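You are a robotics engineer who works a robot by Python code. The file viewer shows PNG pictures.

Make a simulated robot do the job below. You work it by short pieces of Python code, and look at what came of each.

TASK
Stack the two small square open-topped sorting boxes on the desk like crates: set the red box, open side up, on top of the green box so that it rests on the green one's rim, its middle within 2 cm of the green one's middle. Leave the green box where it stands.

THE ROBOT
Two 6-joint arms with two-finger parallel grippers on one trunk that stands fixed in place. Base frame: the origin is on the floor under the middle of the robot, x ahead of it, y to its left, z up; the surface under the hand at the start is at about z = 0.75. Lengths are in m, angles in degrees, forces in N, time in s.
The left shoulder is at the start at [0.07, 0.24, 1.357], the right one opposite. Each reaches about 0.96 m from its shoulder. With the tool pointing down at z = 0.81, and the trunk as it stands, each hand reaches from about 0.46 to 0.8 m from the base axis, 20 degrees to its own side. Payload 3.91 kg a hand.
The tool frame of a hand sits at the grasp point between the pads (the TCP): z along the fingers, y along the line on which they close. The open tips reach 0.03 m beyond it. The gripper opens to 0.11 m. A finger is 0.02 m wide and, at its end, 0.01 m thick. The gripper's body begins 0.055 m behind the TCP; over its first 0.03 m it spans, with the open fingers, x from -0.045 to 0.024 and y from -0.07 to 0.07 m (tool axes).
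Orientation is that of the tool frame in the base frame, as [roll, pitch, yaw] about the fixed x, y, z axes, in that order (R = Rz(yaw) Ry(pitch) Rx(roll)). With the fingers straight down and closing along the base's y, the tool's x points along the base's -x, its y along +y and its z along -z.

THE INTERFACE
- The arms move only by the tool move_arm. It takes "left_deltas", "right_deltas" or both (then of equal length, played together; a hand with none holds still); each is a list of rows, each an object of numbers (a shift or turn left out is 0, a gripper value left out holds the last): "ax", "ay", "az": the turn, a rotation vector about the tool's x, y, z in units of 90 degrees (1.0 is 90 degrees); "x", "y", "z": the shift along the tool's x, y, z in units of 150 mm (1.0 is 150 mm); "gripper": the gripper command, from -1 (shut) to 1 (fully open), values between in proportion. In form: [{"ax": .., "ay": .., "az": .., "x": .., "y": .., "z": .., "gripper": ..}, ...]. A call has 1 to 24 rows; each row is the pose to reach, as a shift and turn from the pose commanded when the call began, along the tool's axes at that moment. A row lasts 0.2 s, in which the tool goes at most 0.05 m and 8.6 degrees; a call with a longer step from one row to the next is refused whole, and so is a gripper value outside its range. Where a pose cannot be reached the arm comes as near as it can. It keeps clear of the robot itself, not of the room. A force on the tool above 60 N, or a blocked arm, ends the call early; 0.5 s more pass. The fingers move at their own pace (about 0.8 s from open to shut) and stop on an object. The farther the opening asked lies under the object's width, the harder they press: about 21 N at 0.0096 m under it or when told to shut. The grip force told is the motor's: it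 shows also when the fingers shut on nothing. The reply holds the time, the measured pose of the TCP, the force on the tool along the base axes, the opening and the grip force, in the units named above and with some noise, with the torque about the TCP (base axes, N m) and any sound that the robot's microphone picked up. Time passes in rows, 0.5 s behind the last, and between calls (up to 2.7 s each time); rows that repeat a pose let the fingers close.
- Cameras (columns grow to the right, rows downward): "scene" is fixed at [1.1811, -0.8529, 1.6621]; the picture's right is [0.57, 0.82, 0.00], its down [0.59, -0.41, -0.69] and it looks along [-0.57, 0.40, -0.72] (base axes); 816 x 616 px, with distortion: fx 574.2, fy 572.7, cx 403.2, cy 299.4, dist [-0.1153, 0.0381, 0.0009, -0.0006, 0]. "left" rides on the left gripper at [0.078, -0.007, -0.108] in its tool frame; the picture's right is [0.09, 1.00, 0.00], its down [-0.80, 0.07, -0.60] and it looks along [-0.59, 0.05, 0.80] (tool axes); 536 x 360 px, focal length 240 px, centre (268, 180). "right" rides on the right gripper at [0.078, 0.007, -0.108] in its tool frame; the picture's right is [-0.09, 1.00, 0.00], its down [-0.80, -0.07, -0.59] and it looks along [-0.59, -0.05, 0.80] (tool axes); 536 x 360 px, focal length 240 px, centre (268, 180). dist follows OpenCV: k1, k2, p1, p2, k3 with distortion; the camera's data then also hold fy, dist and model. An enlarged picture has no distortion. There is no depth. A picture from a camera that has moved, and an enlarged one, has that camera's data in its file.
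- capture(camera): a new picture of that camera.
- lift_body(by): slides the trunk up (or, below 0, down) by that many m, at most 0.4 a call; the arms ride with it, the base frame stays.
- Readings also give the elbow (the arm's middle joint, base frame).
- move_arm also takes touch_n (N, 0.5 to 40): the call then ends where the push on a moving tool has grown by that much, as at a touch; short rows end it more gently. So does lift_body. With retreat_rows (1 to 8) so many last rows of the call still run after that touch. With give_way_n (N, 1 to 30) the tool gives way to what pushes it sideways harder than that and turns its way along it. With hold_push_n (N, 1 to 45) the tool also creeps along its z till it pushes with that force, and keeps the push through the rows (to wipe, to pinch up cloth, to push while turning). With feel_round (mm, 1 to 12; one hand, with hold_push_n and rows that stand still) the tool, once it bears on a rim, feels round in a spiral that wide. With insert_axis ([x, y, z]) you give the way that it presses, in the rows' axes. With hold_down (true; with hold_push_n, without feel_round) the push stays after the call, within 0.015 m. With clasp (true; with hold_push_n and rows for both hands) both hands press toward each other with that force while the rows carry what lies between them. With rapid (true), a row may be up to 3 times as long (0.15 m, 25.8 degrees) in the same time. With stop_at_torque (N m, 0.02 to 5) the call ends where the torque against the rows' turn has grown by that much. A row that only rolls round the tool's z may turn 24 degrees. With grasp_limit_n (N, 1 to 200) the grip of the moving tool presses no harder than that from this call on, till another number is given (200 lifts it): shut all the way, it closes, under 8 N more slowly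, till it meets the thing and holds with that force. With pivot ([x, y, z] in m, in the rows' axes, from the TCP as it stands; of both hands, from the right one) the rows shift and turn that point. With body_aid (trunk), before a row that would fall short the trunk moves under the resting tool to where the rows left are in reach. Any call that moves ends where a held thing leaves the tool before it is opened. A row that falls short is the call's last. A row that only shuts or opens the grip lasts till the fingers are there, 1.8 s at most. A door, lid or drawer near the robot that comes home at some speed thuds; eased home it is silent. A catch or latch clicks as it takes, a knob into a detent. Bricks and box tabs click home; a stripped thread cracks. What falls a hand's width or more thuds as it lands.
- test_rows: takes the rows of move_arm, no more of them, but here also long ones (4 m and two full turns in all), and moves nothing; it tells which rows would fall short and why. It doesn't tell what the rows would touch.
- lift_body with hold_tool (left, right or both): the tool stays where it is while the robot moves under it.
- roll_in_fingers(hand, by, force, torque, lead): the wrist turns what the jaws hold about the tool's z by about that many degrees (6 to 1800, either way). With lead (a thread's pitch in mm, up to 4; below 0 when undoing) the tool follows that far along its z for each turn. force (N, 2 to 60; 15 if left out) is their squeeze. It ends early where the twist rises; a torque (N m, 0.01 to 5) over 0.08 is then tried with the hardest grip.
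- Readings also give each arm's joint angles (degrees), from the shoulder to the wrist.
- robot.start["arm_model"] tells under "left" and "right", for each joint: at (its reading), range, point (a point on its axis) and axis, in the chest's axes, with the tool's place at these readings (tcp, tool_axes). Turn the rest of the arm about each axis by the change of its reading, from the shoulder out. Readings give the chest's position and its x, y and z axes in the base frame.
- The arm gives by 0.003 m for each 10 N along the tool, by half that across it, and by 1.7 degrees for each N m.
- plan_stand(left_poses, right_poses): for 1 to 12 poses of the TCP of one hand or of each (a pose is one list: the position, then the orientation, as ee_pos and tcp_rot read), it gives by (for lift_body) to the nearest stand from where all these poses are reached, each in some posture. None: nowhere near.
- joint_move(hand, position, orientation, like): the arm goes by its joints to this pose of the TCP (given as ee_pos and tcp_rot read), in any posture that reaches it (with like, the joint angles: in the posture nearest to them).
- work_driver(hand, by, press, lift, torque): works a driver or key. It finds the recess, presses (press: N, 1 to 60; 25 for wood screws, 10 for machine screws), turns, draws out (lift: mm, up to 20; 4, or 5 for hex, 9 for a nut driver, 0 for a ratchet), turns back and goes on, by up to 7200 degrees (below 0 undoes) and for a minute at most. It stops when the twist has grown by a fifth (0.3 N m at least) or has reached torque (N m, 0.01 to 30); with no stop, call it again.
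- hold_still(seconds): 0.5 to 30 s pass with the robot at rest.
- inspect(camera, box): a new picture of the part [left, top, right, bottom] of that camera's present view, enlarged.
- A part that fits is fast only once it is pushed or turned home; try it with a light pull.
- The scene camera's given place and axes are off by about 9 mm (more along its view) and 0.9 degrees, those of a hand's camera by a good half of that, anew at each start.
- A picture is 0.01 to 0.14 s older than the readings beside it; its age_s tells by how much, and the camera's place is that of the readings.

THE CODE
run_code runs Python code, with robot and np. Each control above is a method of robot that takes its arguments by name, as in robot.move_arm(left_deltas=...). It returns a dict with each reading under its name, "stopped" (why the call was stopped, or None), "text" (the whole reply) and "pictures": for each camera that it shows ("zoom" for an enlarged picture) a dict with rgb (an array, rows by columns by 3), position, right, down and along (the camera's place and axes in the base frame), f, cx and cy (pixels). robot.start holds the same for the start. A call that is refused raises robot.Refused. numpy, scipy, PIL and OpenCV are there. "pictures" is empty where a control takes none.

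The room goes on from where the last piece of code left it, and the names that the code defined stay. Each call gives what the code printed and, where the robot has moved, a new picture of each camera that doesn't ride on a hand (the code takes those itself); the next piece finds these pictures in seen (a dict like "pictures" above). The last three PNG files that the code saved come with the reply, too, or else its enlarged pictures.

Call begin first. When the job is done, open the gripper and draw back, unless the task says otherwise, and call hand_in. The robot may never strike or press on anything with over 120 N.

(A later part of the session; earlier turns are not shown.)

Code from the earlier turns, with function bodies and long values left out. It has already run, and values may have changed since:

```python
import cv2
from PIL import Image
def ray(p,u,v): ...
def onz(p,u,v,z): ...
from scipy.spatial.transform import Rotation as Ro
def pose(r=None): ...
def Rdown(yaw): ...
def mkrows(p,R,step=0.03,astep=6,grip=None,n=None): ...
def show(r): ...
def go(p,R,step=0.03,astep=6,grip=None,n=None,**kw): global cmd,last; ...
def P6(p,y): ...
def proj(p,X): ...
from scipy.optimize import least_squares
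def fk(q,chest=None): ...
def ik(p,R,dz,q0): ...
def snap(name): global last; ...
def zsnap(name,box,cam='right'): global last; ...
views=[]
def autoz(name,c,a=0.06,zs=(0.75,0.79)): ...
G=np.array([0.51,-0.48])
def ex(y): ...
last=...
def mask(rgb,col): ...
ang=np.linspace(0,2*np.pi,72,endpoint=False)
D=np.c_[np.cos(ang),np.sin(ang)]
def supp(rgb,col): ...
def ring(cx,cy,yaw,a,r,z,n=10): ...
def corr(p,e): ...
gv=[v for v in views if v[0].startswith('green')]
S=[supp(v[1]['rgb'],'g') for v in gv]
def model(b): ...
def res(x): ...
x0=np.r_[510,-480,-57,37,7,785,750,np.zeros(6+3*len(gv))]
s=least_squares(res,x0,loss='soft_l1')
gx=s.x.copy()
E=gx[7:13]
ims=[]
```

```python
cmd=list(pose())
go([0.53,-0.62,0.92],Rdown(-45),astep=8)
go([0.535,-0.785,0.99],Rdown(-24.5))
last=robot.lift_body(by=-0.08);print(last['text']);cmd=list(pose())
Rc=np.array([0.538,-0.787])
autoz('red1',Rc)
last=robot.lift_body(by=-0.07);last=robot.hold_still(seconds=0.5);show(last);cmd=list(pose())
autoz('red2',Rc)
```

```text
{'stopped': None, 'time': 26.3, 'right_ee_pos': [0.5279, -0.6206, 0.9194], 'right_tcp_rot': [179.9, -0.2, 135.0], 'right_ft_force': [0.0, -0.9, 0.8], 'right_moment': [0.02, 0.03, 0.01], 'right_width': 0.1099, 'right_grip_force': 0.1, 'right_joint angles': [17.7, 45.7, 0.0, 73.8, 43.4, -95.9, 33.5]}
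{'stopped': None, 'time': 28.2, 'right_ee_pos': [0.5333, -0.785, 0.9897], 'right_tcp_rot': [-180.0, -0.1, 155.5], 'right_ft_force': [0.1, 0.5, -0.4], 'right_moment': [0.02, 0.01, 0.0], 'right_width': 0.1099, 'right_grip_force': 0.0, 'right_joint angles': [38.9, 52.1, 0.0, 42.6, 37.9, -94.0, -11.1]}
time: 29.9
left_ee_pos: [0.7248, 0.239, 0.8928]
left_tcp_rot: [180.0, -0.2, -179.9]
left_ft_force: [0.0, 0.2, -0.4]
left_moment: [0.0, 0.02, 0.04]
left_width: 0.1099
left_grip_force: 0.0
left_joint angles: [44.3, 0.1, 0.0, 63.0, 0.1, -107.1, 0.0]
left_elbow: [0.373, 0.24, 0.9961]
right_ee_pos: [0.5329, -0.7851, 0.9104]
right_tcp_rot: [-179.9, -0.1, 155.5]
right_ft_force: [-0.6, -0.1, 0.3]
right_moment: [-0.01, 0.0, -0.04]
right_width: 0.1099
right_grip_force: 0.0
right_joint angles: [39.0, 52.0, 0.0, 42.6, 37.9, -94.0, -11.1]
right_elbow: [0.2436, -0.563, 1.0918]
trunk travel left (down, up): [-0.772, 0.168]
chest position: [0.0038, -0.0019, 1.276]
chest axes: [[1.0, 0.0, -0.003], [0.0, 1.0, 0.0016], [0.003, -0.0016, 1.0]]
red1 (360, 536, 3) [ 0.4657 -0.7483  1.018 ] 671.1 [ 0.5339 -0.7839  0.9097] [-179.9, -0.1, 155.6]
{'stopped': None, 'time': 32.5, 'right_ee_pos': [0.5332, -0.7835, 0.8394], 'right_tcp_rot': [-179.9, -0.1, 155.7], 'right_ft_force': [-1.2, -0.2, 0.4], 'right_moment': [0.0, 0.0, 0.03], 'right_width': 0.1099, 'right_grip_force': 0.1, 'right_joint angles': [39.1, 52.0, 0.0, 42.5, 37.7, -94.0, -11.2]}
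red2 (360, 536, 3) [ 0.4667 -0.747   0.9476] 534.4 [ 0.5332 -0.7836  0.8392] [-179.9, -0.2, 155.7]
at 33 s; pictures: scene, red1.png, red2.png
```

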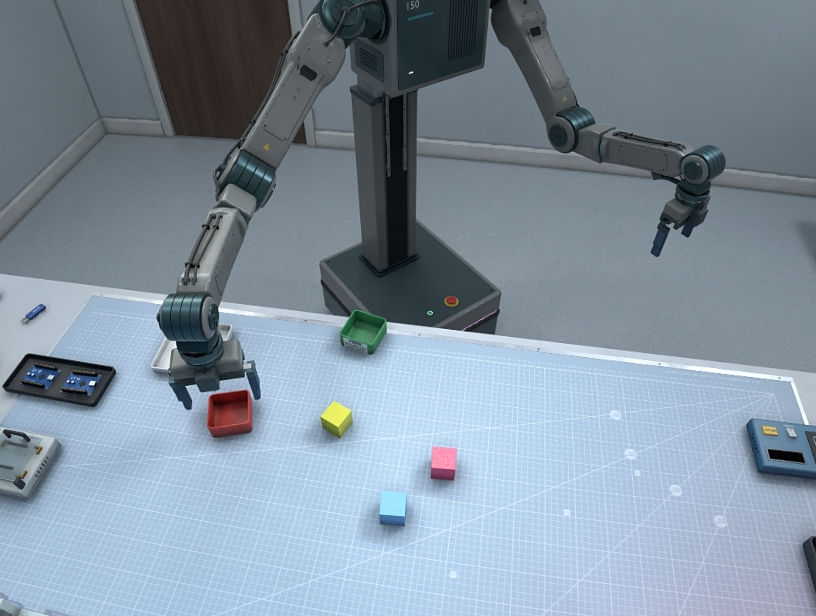

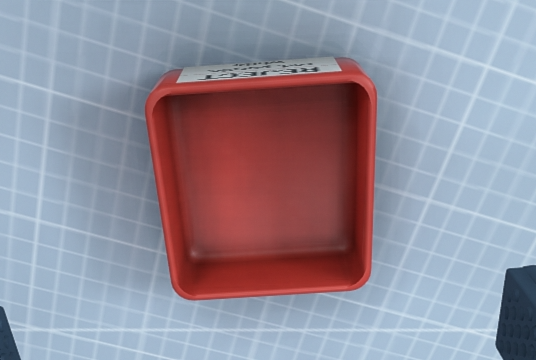

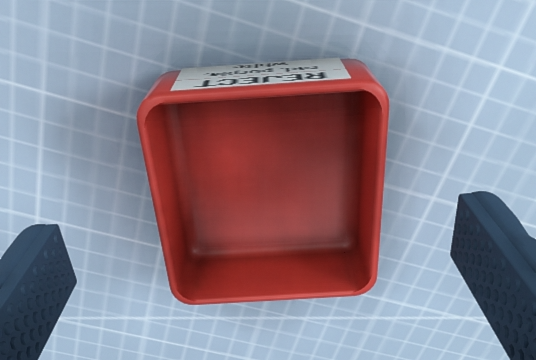

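```python
cmd=list(pose())
go(np.array([0.535,-0.785,0.85])-0.06*ex(-24.5),Rdown(-24.5));last=robot.hold_still(seconds=0.5);autoz('red3',Rc)
go([0.535,-0.785,0.85],Rdown(-70),astep=8);last=robot.hold_still(seconds=0.5);autoz('red4',Rc)
go([0.535,-0.785,0.85],Rdown(-24.5),astep=8);last=robot.hold_still(seconds=0.5)
rv=[v for v in views if v[0].startswith('red')];SR=[supp(v[1]['rgb'],'r') for v in rv]
def model2(c,sh):
    a,r,zt,zb,ins=sh/1e3
    return np.vstack([ring(c[0]/1e3,c[1]/1e3,c[2],a,r,zt),ring(c[0]/1e3,c[1]/1e3,c[2],a-ins,max(r-ins,.001),zb)])
allv=[(v,s,0) for v,s in zip(gv,S)]+[(v,s,1) for v,s in zip(rv,SR)]
def res2(x):
    Xs=[model2(x[0:3],x[3:8]),model2(x[8:11],x[11:16])];e=x[16:22];out=[]
    for i,(v,s,k) in enumerate(allv):
        pe=x[22+3*i:25+3*i]
        out.append(((proj(corr(v[1],e),Xs[k]+pe/1e3)@D.T).max(0)-s)/2);out.append(pe/0.5)
    return np.concatenate(out+[e[:3]/3,e[3:]/0.4])
x0=np.r_[514,-480,-58,38,8,780,750,1,538,-787,-25,38,8,780,750,1,E,np.zeros(3*len(allv))]
s=least_squares(res2,x0,loss='soft_l1');np.set_printoptions(suppress=True,linewidth=150)
X2=s.x.copy();print(X2[:8].round(2),X2[8:16].round(2),X2[16:22].round(2),np.std(s.fun),sep='\n')
print(np.sqrt(np.diag(np.linalg.inv(s.jac.T@s.jac)))[:22].round(2));print(X2[22:].reshape(-1,3).round(1))
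E=X2[16:22]
ims=[]
for i,(v,s_,k) in enumerate(allv):
    if k==0 and i!=2: continue
    im=v[1]['rgb'].copy()
    uv=proj(corr(v[1],E),model2(X2[8*k:8*k+3],X2[8*k+3:8*k+8])+X2[22+3*i:25+3*i]/1e3)
    for h in (uv[:40],uv[40:]): cv2.polylines(im,[np.round(h*16).astype(np.int32)],True,(255,255,0),1,cv2.LINE_AA,4)
    ims.append(im)
Image.fromarray(np.vstack([np.hstack(ims[i:i+2]) for i in range(0,len(ims),2)])).save('all.png')
```

```text
{'stopped': None, 'time': 33.9, 'right_ee_pos': [0.4839, -0.7607, 0.8491], 'right_tcp_rot': [-180.0, 0.3, 155.2], 'right_ft_force': [-0.2, 0.3, 0.1], 'right_moment': [0.03, 0.04, 0.01], 'right_width': 0.1099, 'right_grip_force': 0.1, 'right_joint angles': [19.4, 60.8, 0.0, 62.7, 55.6, -94.3, 1.2]}
red3 (360, 536, 3) [ 0.4153 -0.7216  0.9573] 698.2 [ 0.4816 -0.7604  0.8498] [-180.0, 0.1, 155.0]
{'stopped': None, 'time': 37.0, 'right_ee_pos': [0.5356, -0.7861, 0.8501], 'right_tcp_rot': [179.8, -0.1, 109.9], 'right_ft_force': [0.7, -0.6, 0.5], 'right_moment': [0.01, 0.04, 0.01], 'right_width': 0.1099, 'right_grip_force': 0.0, 'right_joint angles': [39.9, 52.3, 0.0, 42.8, 37.9, -94.9, 34.6]}
red4 (360, 536, 3) [ 0.5156 -0.7115  0.9579] 547.9 [ 0.5355 -0.7861  0.85  ] [179.8, -0.1, 109.9]
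{'stopped': None, 'time': 39.8, 'right_ee_pos': [0.5356, -0.785, 0.8504], 'right_tcp_rot': [179.8, 0.2, 155.1], 'right_ft_force': [0.4, -0.2, 0.9], 'right_moment': [-0.01, 0.01, -0.02], 'right_width': 0.1099, 'right_grip_force': 0.0, 'right_joint angles': [39.3, 52.5, 0.0, 43.4, 38.3, -94.9, -10.4]}
[ 514.37 -479.81  -58.72   37.9     8.09  783.17  753.26    0.91]
[ 537.16 -783.27  -25.71   37.65    7.9   785.12  754.58    0.92]
[0.84 1.48 1.25 0.02 0.45 0.14]
0.35085125891994967
[0.43 0.44 0.42 0.47 0.4  4.23 4.52 0.18 0.69 0.67 0.42 0.34 0.4  3.87 4.09 0.17 0.92 2.23 2.84 0.21 0.28 0.33]
[[ 0.1  0.4  0.3]
 [ 0.3  0.1 -0.9]
 [-0.9 -0.8  0.1]
 [ 0.7 -1.1 -0.4]
 [-0.4  0.5 -0. ]
 [-0.   0.1  0.9]
 [-0.8  0.3  0.4]
 [-0.1 -1.  -0.3]
 [-0.2 -0.2  0.4]
 [ 1.2  0.3 -0.5]
 [ 0.3  0.1 -0. ]]
at 40 s; pictures: scene, red3.png, red4.png, all.png
```

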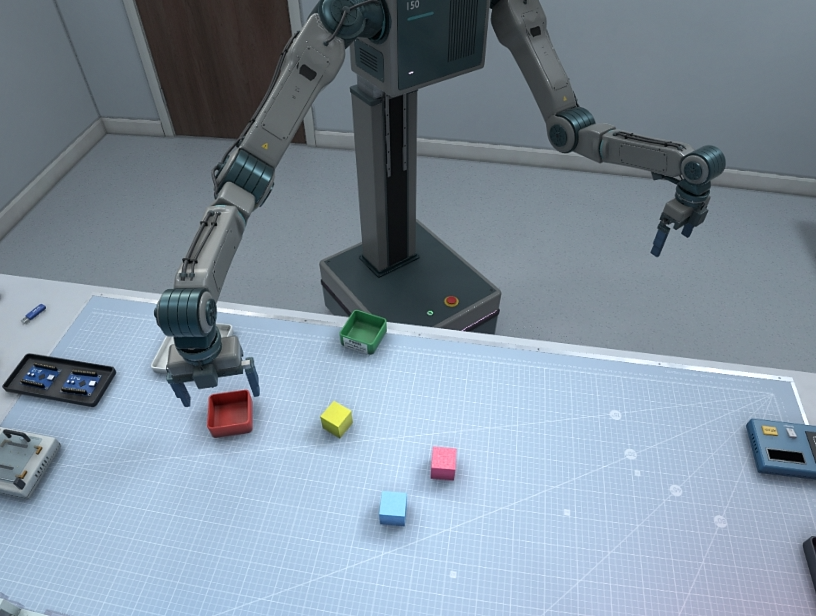

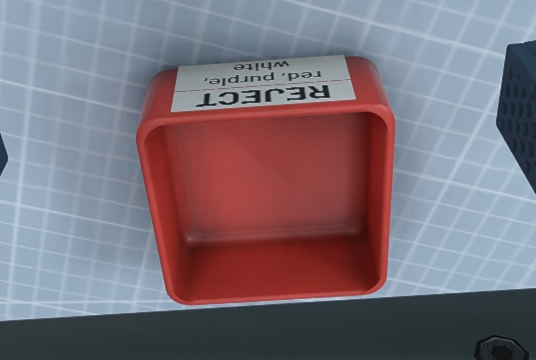

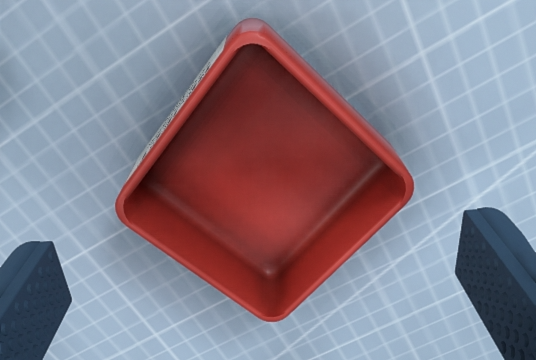

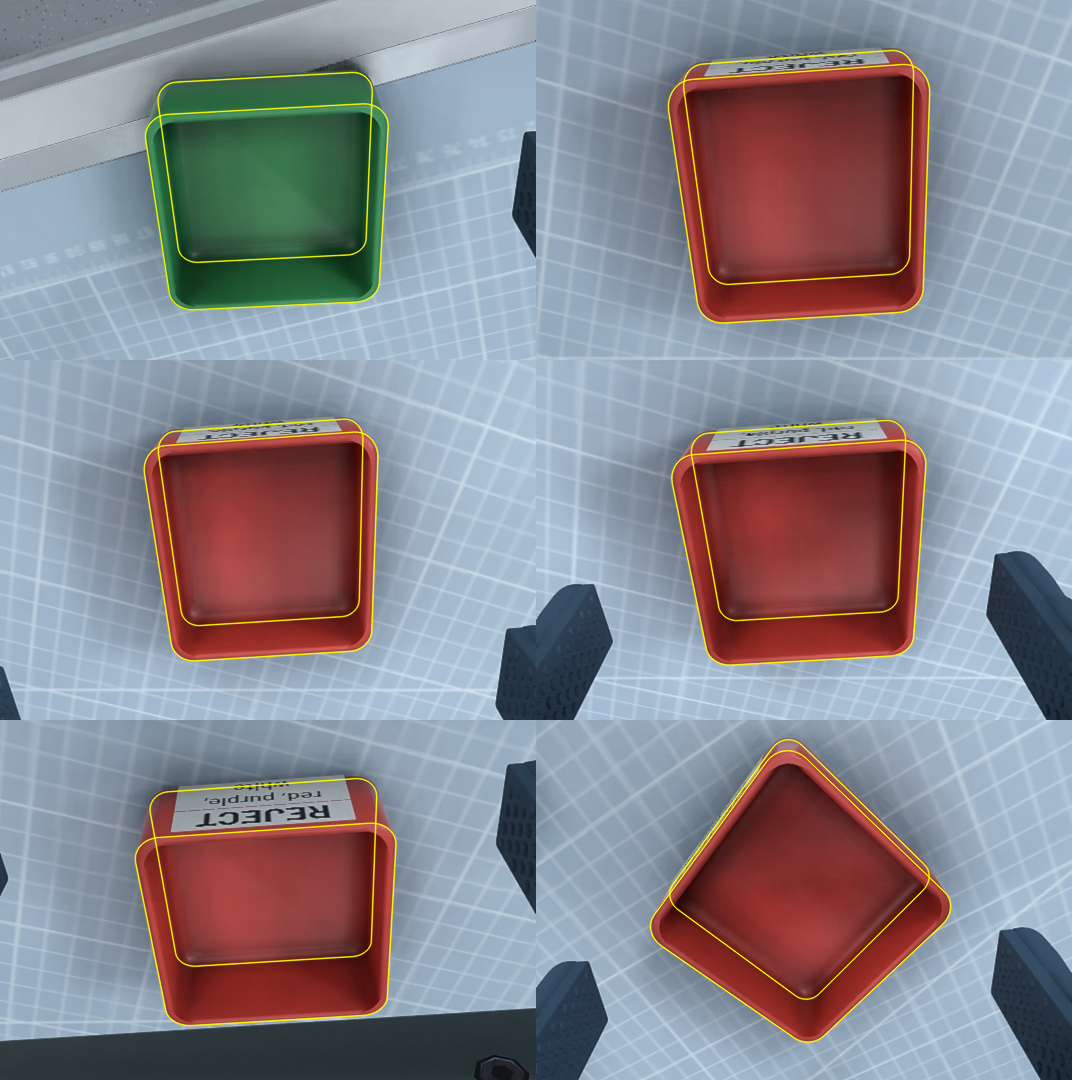

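```python
def settle():
    global last,cmd
    last=robot.hold_still(seconds=0.5);cmd=list(pose());return last
settle()
go([0.5372,-0.7833,0.825],Rdown(-25.7));settle()
go([0.5372,-0.7833,0.792],Rdown(-25.7),step=0.008,touch_n=5);settle();show(last)
zsnap('g0',[140,60,400,230])
z=robot.inspect(camera='scene',box=[160,345,300,455]);Image.fromarray(z['pictures']['zoom']['rgb']).save('s.png')
```

```text
{'stopped': None, 'time': 41.6, 'right_ee_pos': [0.5354, -0.7827, 0.8249], 'right_tcp_rot': [-179.9, 0.0, 154.6], 'right_ft_force': [0.0, -0.2, 0.2], 'right_moment': [-0.01, 0.01, 0.0], 'right_width': 0.1099, 'right_grip_force': 0.0, 'right_joint angles': [39.5, 50.9, 0.0, 40.3, 36.7, -92.1, -10.9]}
{'stopped': None, 'time': 43.9, 'right_ee_pos': [0.5376, -0.7838, 0.7925], 'right_tcp_rot': [179.9, -0.2, 154.0], 'right_ft_force': [0.2, 0.5, -0.6], 'right_moment': [0.02, 0.04, 0.0], 'right_width': 0.1099, 'right_grip_force': 0.1, 'right_joint angles': [41.2, 49.0, 0.0, 34.1, 34.6, -87.6, -12.8]}
{'stopped': None, 'time': 44.4, 'right_ee_pos': [0.5376, -0.7837, 0.7924], 'right_tcp_rot': [179.9, -0.2, 154.0], 'right_ft_force': [-0.2, -0.1, 0.3], 'right_moment': [0.0, -0.02, 0.02], 'right_width': 0.1099, 'right_grip_force': 0.0, 'right_joint angles': [41.2, 49.0, 0.0, 34.1, 34.6, -87.6, -12.8]}
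g0 (360, 536, 3) [ 0.4728 -0.7458  0.8993] 495.8 [ 0.5375 -0.7836  0.7923] [179.9, -0.2, 154.0]
at 45 s; pictures: scene, g0.png, s.png
```

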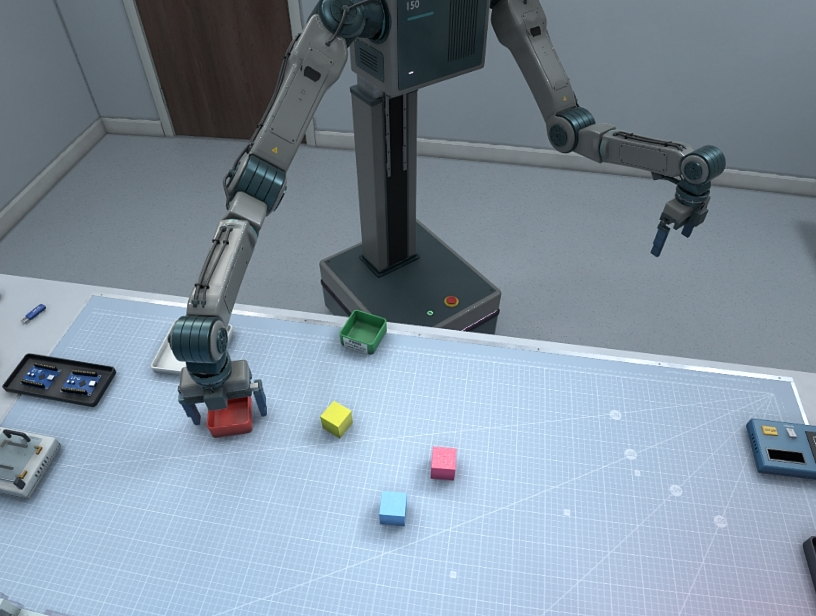

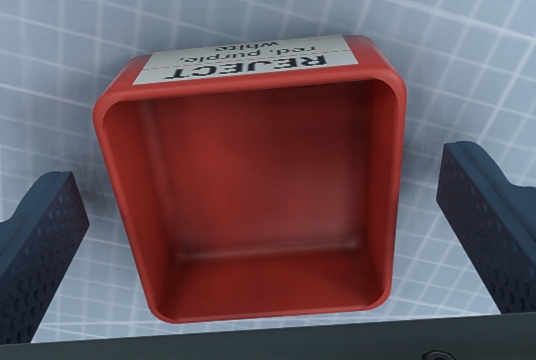

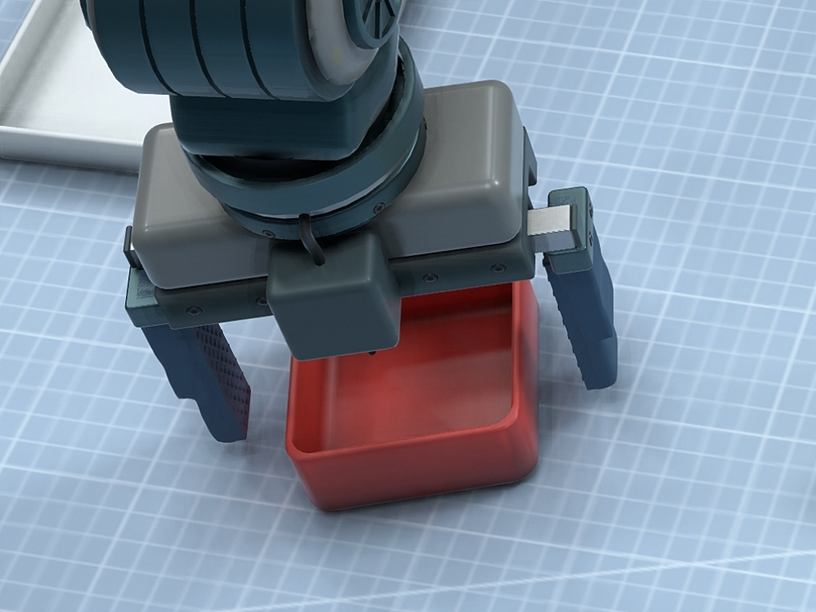

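```python
last=robot.move_arm(right_deltas=[{'gripper':-1}]*6,grasp_limit_n=12);print(last['text'])
settle();show(last);grasp_pose=pose()
pg1=zsnap('g1',[140,60,400,230])
z=robot.inspect(camera='scene',box=[160,345,300,455]);Image.fromarray(z['pictures']['zoom']['rgb']).save('s.png')
```

```text
time: 48.1
left_ee_pos: [0.7242, 0.2387, 0.8207]
left_tcp_rot: [180.0, -0.2, -179.9]
left_ft_force: [-1.2, 0.0, 0.7]
left_mean force: [-0.02, 0.01, 0.13]
left_moment: [0.01, 0.0, 0.02]
left_width: 0.1099
left_grip_force: 0.0
left_joint angles: [44.4, 0.1, 0.0, 62.7, 0.0, -107.0, 0.0]
left_elbow: [0.3704, 0.2425, 0.9267]
right_ee_pos: [0.5374, -0.7841, 0.7922]
right_tcp_rot: [179.8, -0.1, 154.1]
right_ft_force: [0.2, -0.2, 1.4]
right_mean force: [0.01, 0.13, 0.25]
right_moment: [-0.02, -0.02, 0.01]
right_width: 0.0744
right_grip_force: 12.7
right_joint angles: [41.3, 49.0, 0.0, 33.8, 34.7, -87.5, -13.1]
right_elbow: [0.2648, -0.5471, 1.0176]
right joints allow a turn about the tool's z of: [180.0, -160.0]
trunk travel left (down, up): [-0.702, 0.238]
chest position: [0.0035, -0.0028, 1.2053]
chest axes: [[1.0, 0.0, -0.0034], [0.0, 1.0, 0.0016], [0.0034, -0.0016, 1.0]]
{'stopped': None, 'time': 48.6, 'right_ee_pos': [0.5374, -0.7841, 0.7922], 'right_tcp_rot': [179.8, -0.1, 154.1], 'right_ft_force': [-0.5, -0.7, 0.7], 'right_moment': [-0.02, -0.01, 0.01], 'right_width': 0.0744, 'right_grip_force': 12.1, 'right_joint angles': [41.3, 49.0, 0.0, 33.9, 34.7, -87.5, -13.1]}
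g1 (360, 536, 3) [ 0.4718 -0.7459  0.9007] 495.8 [ 0.5373 -0.7841  0.7922] [179.8, -0.1, 154.1]
at 49 s; pictures: scene, g1.png, s.png
```

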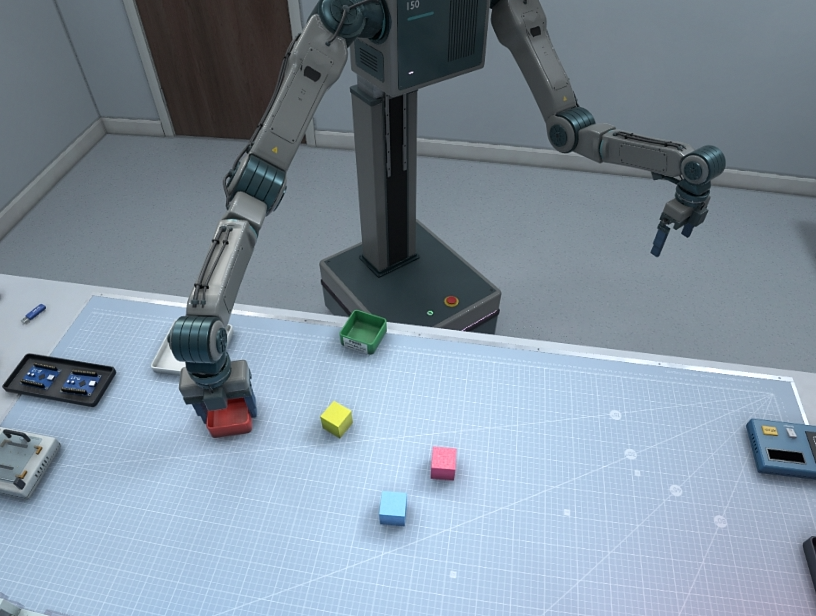

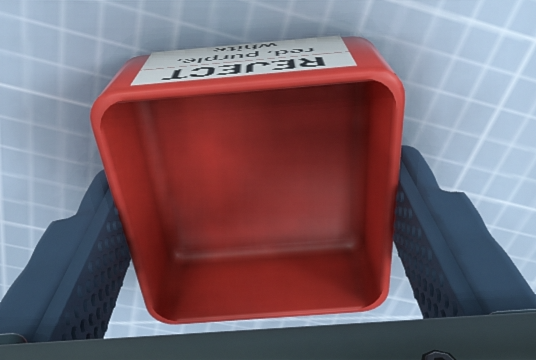

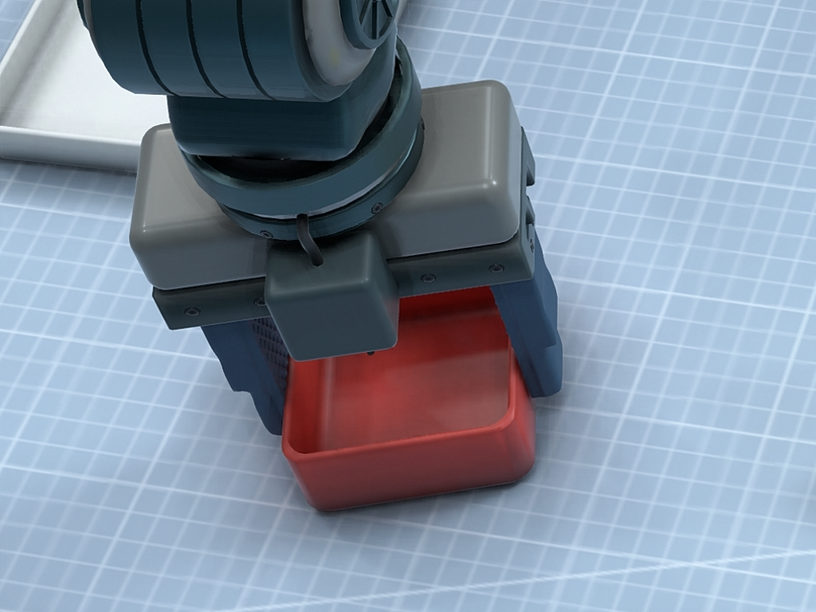

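```python
go(cmd[0]+[0,0,0.02],cmd[1],step=0.007)
last=robot.lift_body(by=0.08);settle();show(last)
pg2=zsnap('g2',[140,60,400,230])
print(np.abs(supp(pg1['rgb'],'r')-supp(pg2['rgb'],'r')).max())
print(robot.test_rows(right_deltas=mkrows([0.5144,-0.4798,0.88],Rdown(-58.7)))['text'])
```

```text
{'stopped': None, 'time': 50.2, 'right_ee_pos': [0.5388, -0.784, 0.8123], 'right_tcp_rot': [179.8, -0.2, 154.1], 'right_ft_force': [-0.2, 0.0, -0.8], 'right_moment': [0.02, 0.01, 0.02], 'right_width': 0.0744, 'right_grip_force': 12.5, 'right_joint angles': [40.8, 50.0, 0.0, 37.0, 35.5, -90.3, -11.9]}
{'stopped': None, 'time': 52.4, 'right_ee_pos': [0.5384, -0.7842, 0.8919], 'right_tcp_rot': [179.8, -0.1, 154.1], 'right_ft_force': [0.4, -0.3, 0.5], 'right_moment': [-0.02, 0.02, 0.0], 'right_width': 0.0744, 'right_grip_force': 12.2, 'right_joint angles': [40.5, 50.1, 0.0, 37.5, 35.8, -90.4, -11.7]}
g2 (360, 536, 3) [ 0.4719 -0.7454  0.9991] 495.8 [ 0.5384 -0.7841  0.8921] [179.8, -0.1, 154.1]
1.0418890660015805
every row is in reach
at 53 s; pictures: scene, g2.png
```

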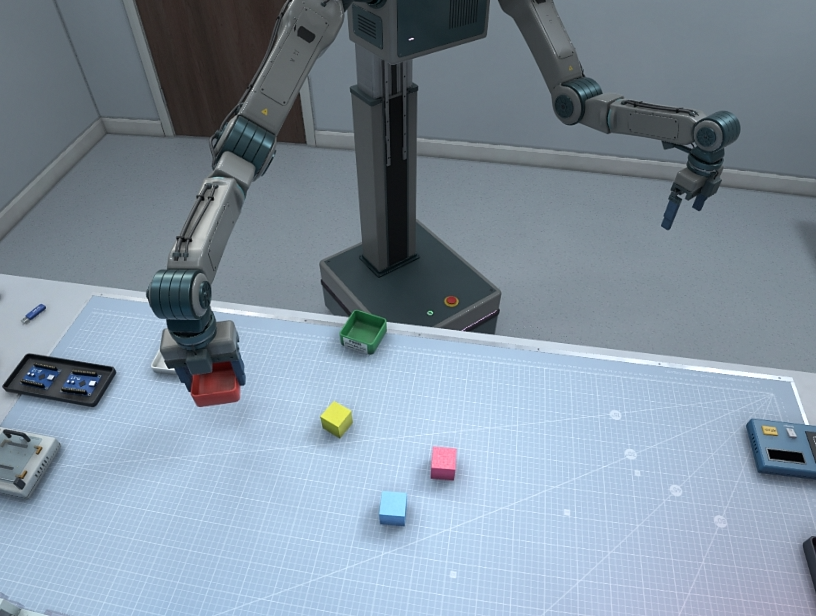

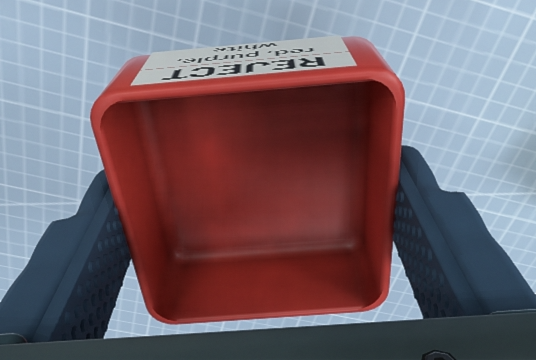

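```python
Gt=np.array([0.5144,-0.4798])
go([*Gt,0.885],Rdown(-58.7),step=0.02,astep=4);settle()
go([*Gt,0.85],Rdown(-58.7),step=0.008);settle();show(last)
ph=zsnap('h0',[140,30,400,230])
z=robot.inspect(camera='scene',box=[305,270,425,370]);Image.fromarray(z['pictures']['zoom']['rgb']).save('s.png')
```

```text
{'stopped': None, 'time': 56.6, 'right_ee_pos': [0.5143, -0.4791, 0.8847], 'right_tcp_rot': [-179.9, 0.3, 121.4], 'right_ft_force': [0.0, -0.2, -0.5], 'right_moment': [0.0, -0.03, 0.01], 'right_width': 0.0744, 'right_grip_force': 12.0, 'right_joint angles': [13.5, 37.9, 0.0, 96.9, 38.7, -108.8, 62.9]}
{'stopped': None, 'time': 58.6, 'right_ee_pos': [0.5127, -0.4813, 0.8497], 'right_tcp_rot': [179.9, 0.0, 121.0], 'right_ft_force': [0.4, 0.0, -1.0], 'right_moment': [0.0, -0.01, 0.0], 'right_width': 0.0744, 'right_grip_force': 12.5, 'right_joint angles': [11.8, 36.2, 0.0, 93.7, 36.8, -104.5, 61.3]}
{'stopped': None, 'time': 59.1, 'right_ee_pos': [0.5127, -0.4814, 0.8496], 'right_tcp_rot': [179.8, 0.0, 121.0], 'right_ft_force': [0.0, 0.4, 0.2], 'right_moment': [-0.01, 0.03, 0.02], 'right_width': 0.0744, 'right_grip_force': 12.2, 'right_joint angles': [11.8, 36.2, 0.0, 93.7, 36.9, -104.4, 61.4]}
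h0 (360, 536, 3) [ 0.4788 -0.4117  0.9585] 432.9 [ 0.5127 -0.4814  0.8498] [179.8, 0.0, 121.0]
at 60 s; pictures: scene, h0.png, s.png
```

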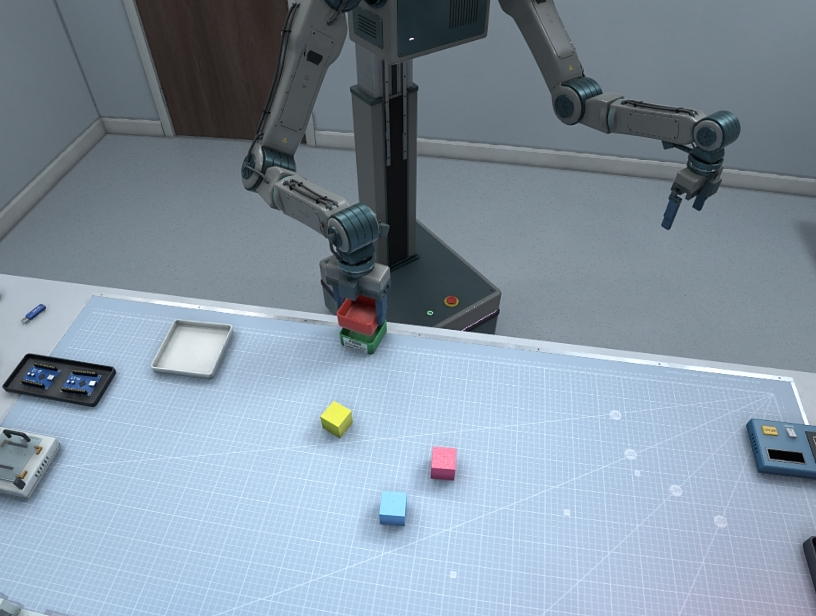

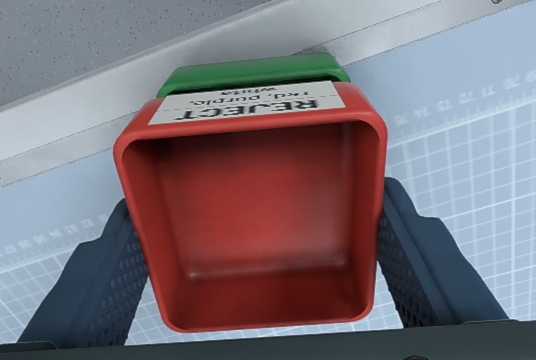

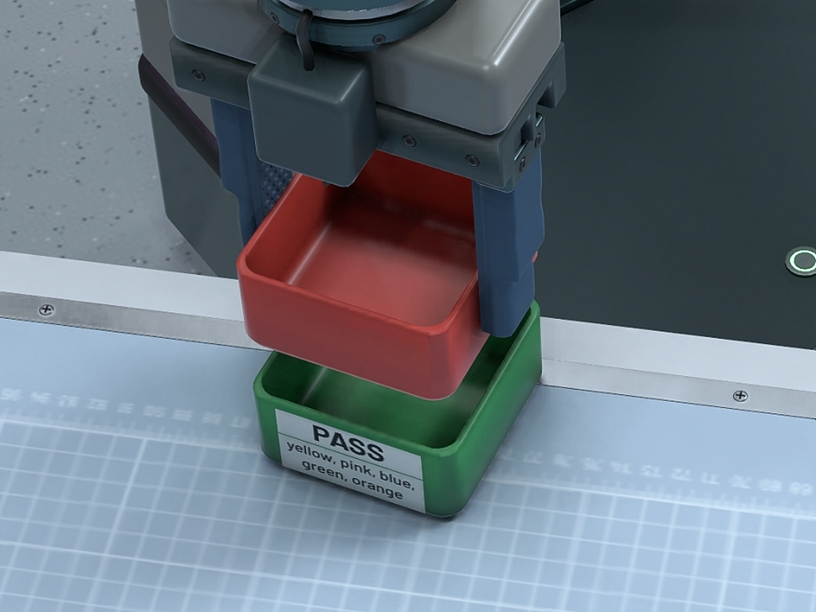

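```python
go([*Gt,0.832],Rdown(-58.7),step=0.004,touch_n=2);settle();show(last)
ph=zsnap('h1',[160,50,380,160])
z=robot.inspect(camera='scene',box=[315,285,415,365]);Image.fromarray(z['pictures']['zoom']['rgb']).save('s.png')
im=ph['rgb'].copy();q=corr(ph,E)
uv=proj(q,model2(X2[0:3],X2[3:8]))
for h in (uv[:40],uv[40:]): cv2.polylines(im,[np.round(h*16).astype(np.int32)],True,(255,255,0),1,cv2.LINE_AA,4)
Image.fromarray(np.vstack([ph['rgb'],im])).resize((1072,1440),Image.BICUBIC).save('h1.png')
```

```text
{'stopped': None, 'time': 61.0, 'right_ee_pos': [0.5142, -0.479, 0.8318], 'right_tcp_rot': [-179.7, -0.1, 121.5], 'right_ft_force': [0.0, 0.4, 0.0], 'right_moment': [0.0, -0.01, 0.01], 'right_width': 0.0744, 'right_grip_force': 12.2, 'right_joint angles': [11.6, 34.6, 0.0, 91.9, 34.6, -103.3, 59.6]}
{'stopped': None, 'time': 61.5, 'right_ee_pos': [0.5142, -0.4789, 0.8316], 'right_tcp_rot': [-179.8, -0.1, 121.5], 'right_ft_force': [0.3, 0.7, -1.1], 'right_moment': [-0.01, -0.03, -0.04], 'right_width': 0.0744, 'right_grip_force': 12.3, 'right_joint angles': [11.6, 34.6, 0.0, 91.9, 34.6, -103.2, 59.6]}
h1 (360, 536, 3) [ 0.4815 -0.4091  0.9403] 585.9 [ 0.5143 -0.4788  0.8316] [-179.8, -0.1, 121.5]
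at 62 s; pictures: scene, s.png, h1.png
```

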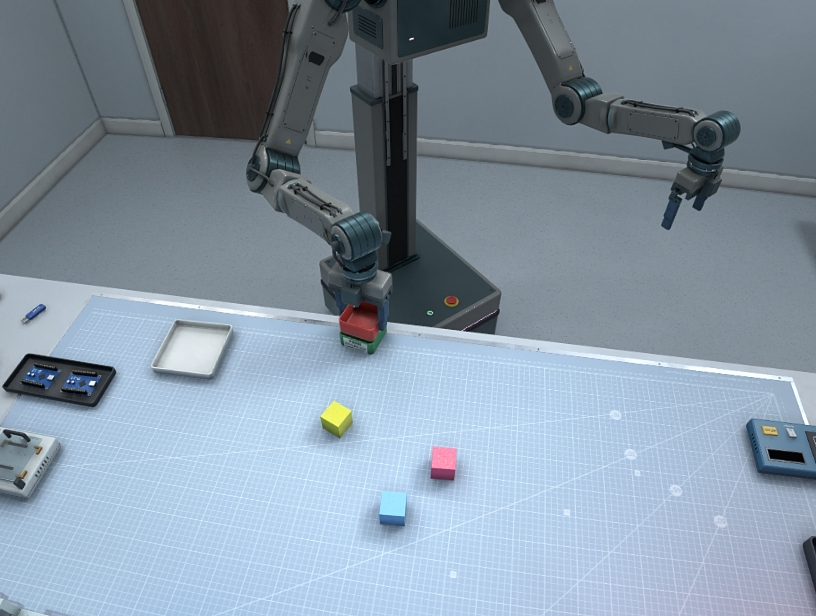

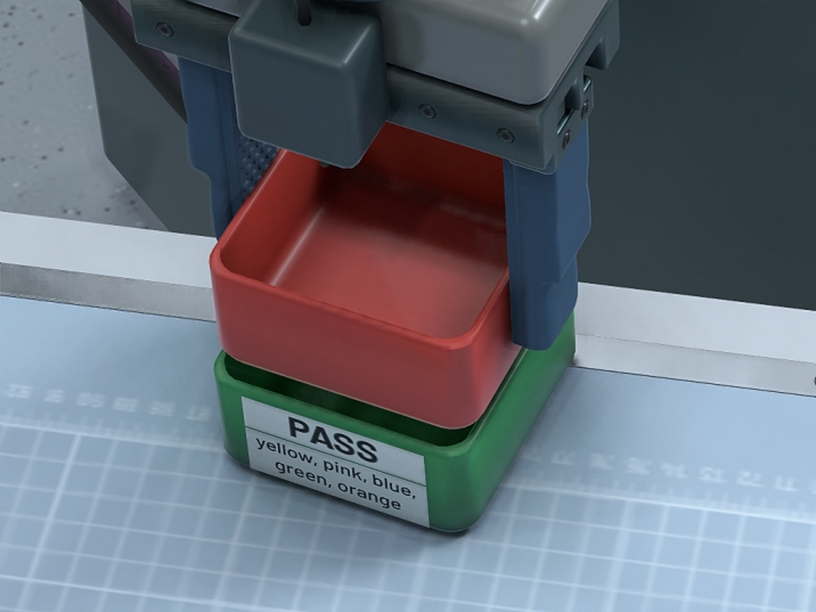

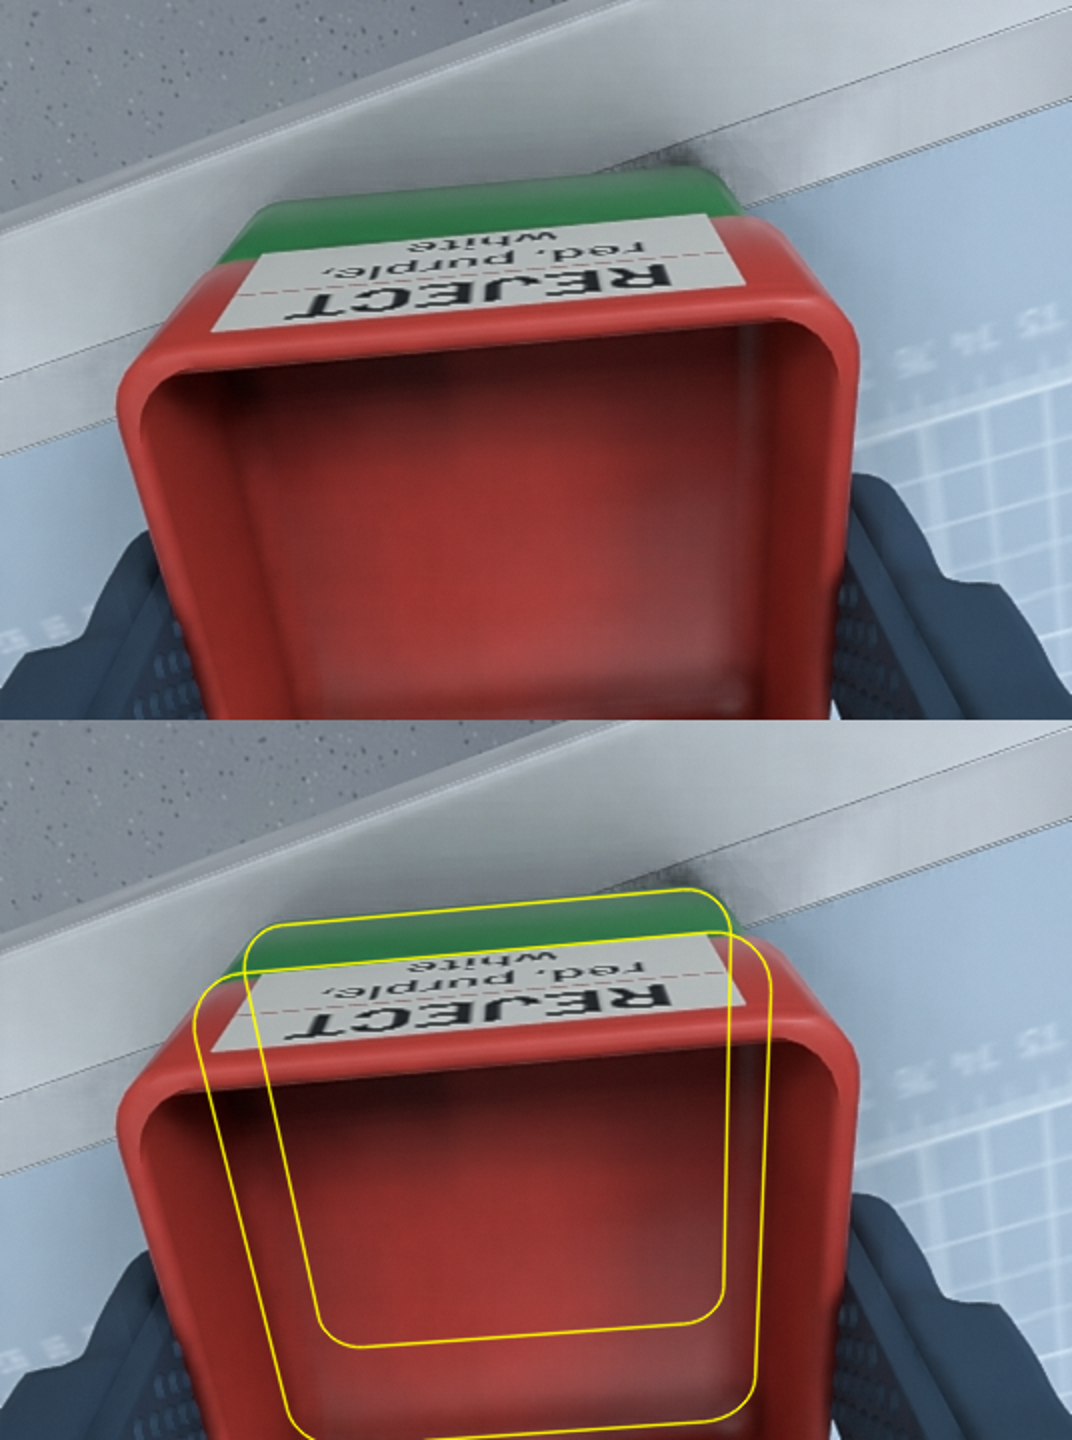

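```python
def rel(verbose=True):
    p=zsnap('h2',[150,45,390,215]);q=corr(p,E)
    sr=supp(p['rgb'],'r');sg=supp(p['rgb'],'g')
    sh=X2[11:16].copy();dz=(pose()[0][2]-grasp_pose[0][2])*1e3;sh[2:4]+=dz
    fr=least_squares(lambda x:(proj(q,model2(x[:3],sh+[0,0,x[3],x[3],0]))@D.T).max(0)-sr,[514,-480,-58,0],loss='soft_l1')
    sel=(D[:,1]<-0.6)
    fg=least_squares(lambda x:((proj(q,model2(x,X2[3:8]))@D.T).max(0)-sg)[sel],X2[:3],loss='soft_l1')
    d=np.r_[fr.x[:2]-fg.x[:2],0]
    print('red',fr.x.round(2),fr.fun.std().round(2),'green',fg.x.round(2),fg.fun.std().round(2),'d fwd,left',d@ex(-58.7),d@ex(31.3))
    return fr.x,fg.x
for i in range(2): a,b=rel()
```

```text
h2 (360, 536, 3) [ 0.4815 -0.4091  0.9403] 509.3 [ 0.5149 -0.4792  0.8309] [-179.8, -0.1, 121.5]
red [ 514.41 -476.27  -58.75    2.04] 0.78 green [ 514.75 -479.77  -59.03] 0.37 d fwd,left -3.168623207838738 1.5251738125020748
h2 (360, 536, 3) [ 0.4797 -0.4096  0.9399] 509.3 [ 0.5149 -0.4791  0.8308] [-179.8, -0.1, 121.5]
red [ 512.5  -476.74  -58.74    1.68] 0.76 green [ 512.62 -479.92  -59.  ] 0.5 d fwd,left -2.7825085448506544 1.5488888995903927
at 63 s; pictures: scene, h2.png
```

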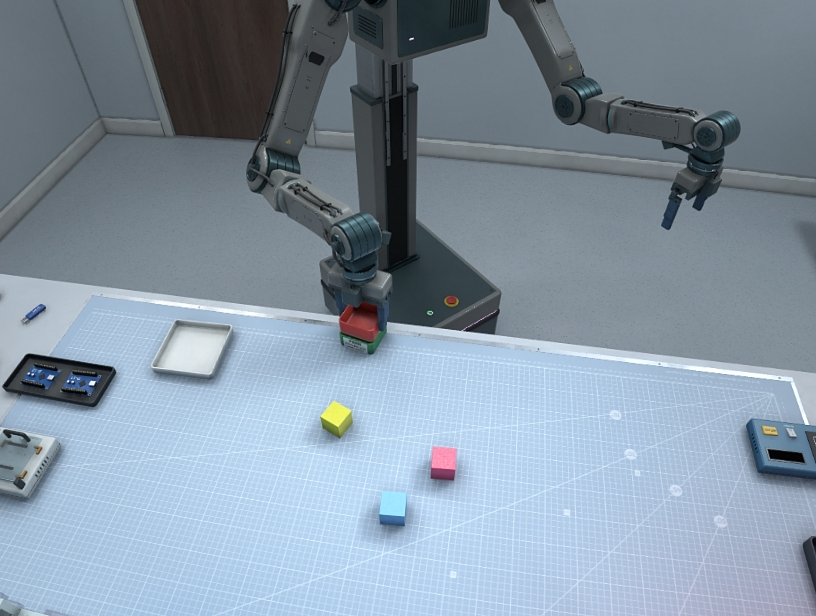

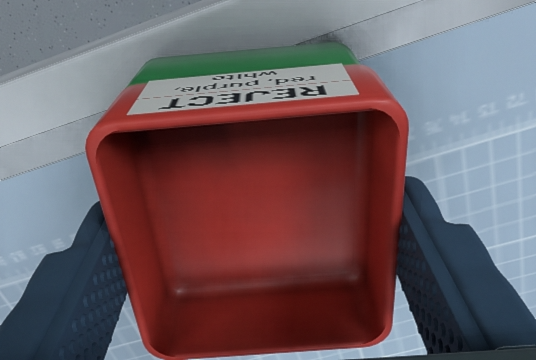

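```python
settle()
go(cmd[0]+0.0026*ex(-58.7)-0.0015*ex(31.3)+[0,0,-0.001],Rdown(-58.9),n=3);settle();show(last)
a,b=rel()
z=robot.inspect(camera='scene',box=[315,285,415,365]);Image.fromarray(z['pictures']['zoom']['rgb']).save('s.png')
```

```text
{'stopped': None, 'time': 64.5, 'right_ee_pos': [0.5161, -0.4813, 0.8317], 'right_tcp_rot': [-179.9, 0.3, 121.0], 'right_ft_force': [-0.5, 0.0, 0.4], 'right_moment': [0.0, 0.04, 0.02], 'right_width': 0.0744, 'right_grip_force': 12.5, 'right_joint angles': [11.5, 34.7, 0.0, 91.6, 34.5, -102.6, 59.8]}
{'stopped': None, 'time': 65.0, 'right_ee_pos': [0.516, -0.4814, 0.8316], 'right_tcp_rot': [180.0, 0.4, 121.0], 'right_ft_force': [1.4, -0.4, 0.4], 'right_moment': [0.04, 0.02, 0.03], 'right_width': 0.0744, 'right_grip_force': 12.4, 'right_joint angles': [11.5, 34.7, 0.0, 91.7, 34.5, -102.5, 59.9]}
h2 (360, 536, 3) [ 0.4808 -0.4123  0.938 ] 509.3 [ 0.5159 -0.4814  0.8316] [-179.9, 0.4, 121.0]
red [ 513.87 -480.21  -59.17   -0.42] 0.78 green [ 513.22 -480.63  -58.73] 0.24 d fwd,left -0.02151095651586183 0.7714348206011874
at 65 s; pictures: scene, h2.png, s.png
```

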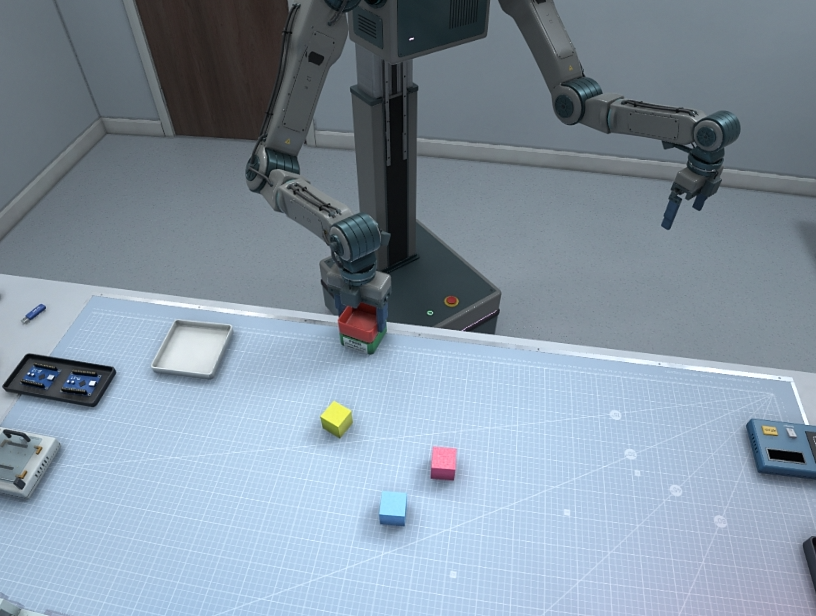

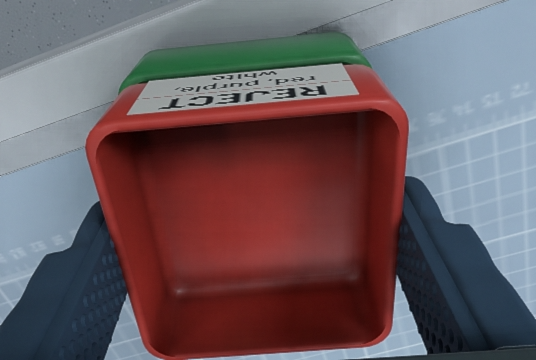

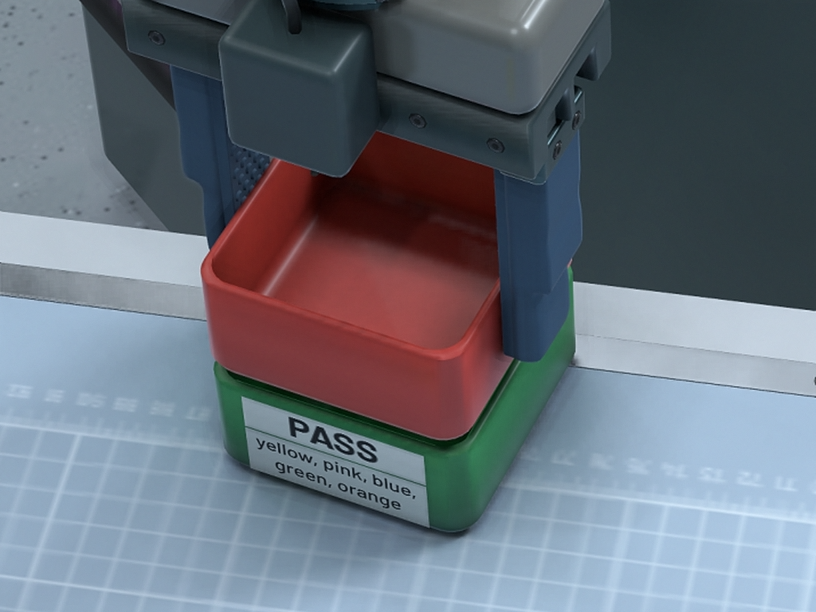

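```python
go(cmd[0]+[0,0,-0.012],cmd[1],n=20,touch_n=2)
last=robot.hold_still(seconds=1);print(last['text']);cmd=list(pose())
a,b=rel()
z=robot.inspect(camera='scene',box=[315,285,415,365]);Image.fromarray(z['pictures']['zoom']['rgb']).save('s.png')
```

```text
time: 67.9
left_ee_pos: [0.7238, 0.2391, 0.9012]
left_tcp_rot: [180.0, -0.2, -179.9]
left_ft_force: [-0.6, 0.6, 0.1]
left_moment: [0.0, -0.01, 0.01]
left_width: 0.1099
left_grip_force: 0.0
left_joint angles: [44.4, 0.0, 0.0, 62.7, -0.1, -107.1, 0.0]
left_elbow: [0.3704, 0.2405, 1.0064]
right_ee_pos: [0.5157, -0.4817, 0.8268]
right_tcp_rot: [-179.9, 0.4, 121.0]
right_ft_force: [0.0, 0.4, -0.4]
right_moment: [-0.01, -0.04, 0.02]
right_width: 0.0744
right_grip_force: 12.7
right_joint angles: [11.4, 34.6, 0.0, 91.3, 34.3, -102.1, 59.6]
right_elbow: [0.1567, -0.4737, 0.9579]
right joints allow a turn about the tool's z of: [110.0, -230.0]
trunk travel left (down, up): [-0.781, 0.159]
chest position: [0.0038, -0.0003, 1.2851]
chest axes: [[1.0, 0.0, -0.0033], [0.0, 1.0, 0.0011], [0.0033, -0.0011, 1.0]]
stopped in row 10 (right hand): the force on the tool changed by as much as was asked; the commanded pose now lies on the row's line, as far along as the tool got
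{'stopped': "stopped in row 10 (right hand): the force on the tool changed by as much as was asked; the commanded pose now lies on the row's line, as far along as the tool got", 'time': 67.9, 'right_ee_pos': [0.5157, -0.4817, 0.8268], 'right_tcp_rot': [-179.9, 0.4, 121.0], 'right_ft_force': [0.0, 0.4, -0.4], 'right_moment': [-0.01, -0.04, 0.02], 'right_width': 0.0744, 'right_grip_force': 12.7, 'right_joint angles': [11.4, 34.6, 0.0, 91.3, 34.3, -102.1, 59.6]}
time: 68.9
left_ee_pos: [0.7238, 0.2391, 0.9013]
left_tcp_rot: [180.0, -0.2, -179.9]
left_ft_force: [1.2, 0.2, -0.1]
left_mean force: [-0.34, 0.16, 0.04]
left_moment: [0.0, -0.01, -0.04]
left_width: 0.1099
left_grip_force: 0.1
left_joint angles: [44.4, 0.0, 0.0, 62.7, -0.1, -107.1, 0.0]
left_elbow: [0.3704, 0.2405, 1.0064]
right_ee_pos: [0.5157, -0.4816, 0.8268]
right_tcp_rot: [-179.9, 0.4, 121.0]
right_ft_force: [0.5, -0.5, 0.2]
right_mean force: [-0.01, 0.17, -0.35]
right_moment: [-0.04, -0.03, 0.01]
right_width: 0.0744
right_grip_force: 12.2
right_joint angles: [11.4, 34.6, 0.0, 91.3, 34.3, -102.1, 59.7]
right_elbow: [0.1567, -0.4737, 0.9579]
trunk travel left (down, up): [-0.781, 0.159]
chest position: [0.0037, -0.0002, 1.2851]
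chest axes: [[1.0, 0.0, -0.0032], [0.0, 1.0, 0.001], [0.0032, -0.001, 1.0]]
h2 (360, 536, 3) [ 0.4806 -0.411   0.9346] 509.3 [ 0.5157 -0.4816  0.8269] [-179.9, 0.4, 121.0]
red [ 513.7  -478.94  -59.1     0.97] 0.77 green [ 513.24 -479.09  -58.83] 0.29 d fwd,left 0.11046899298359014 0.47015711249780356
at 69 s; pictures: scene, h2.png, s.png
```

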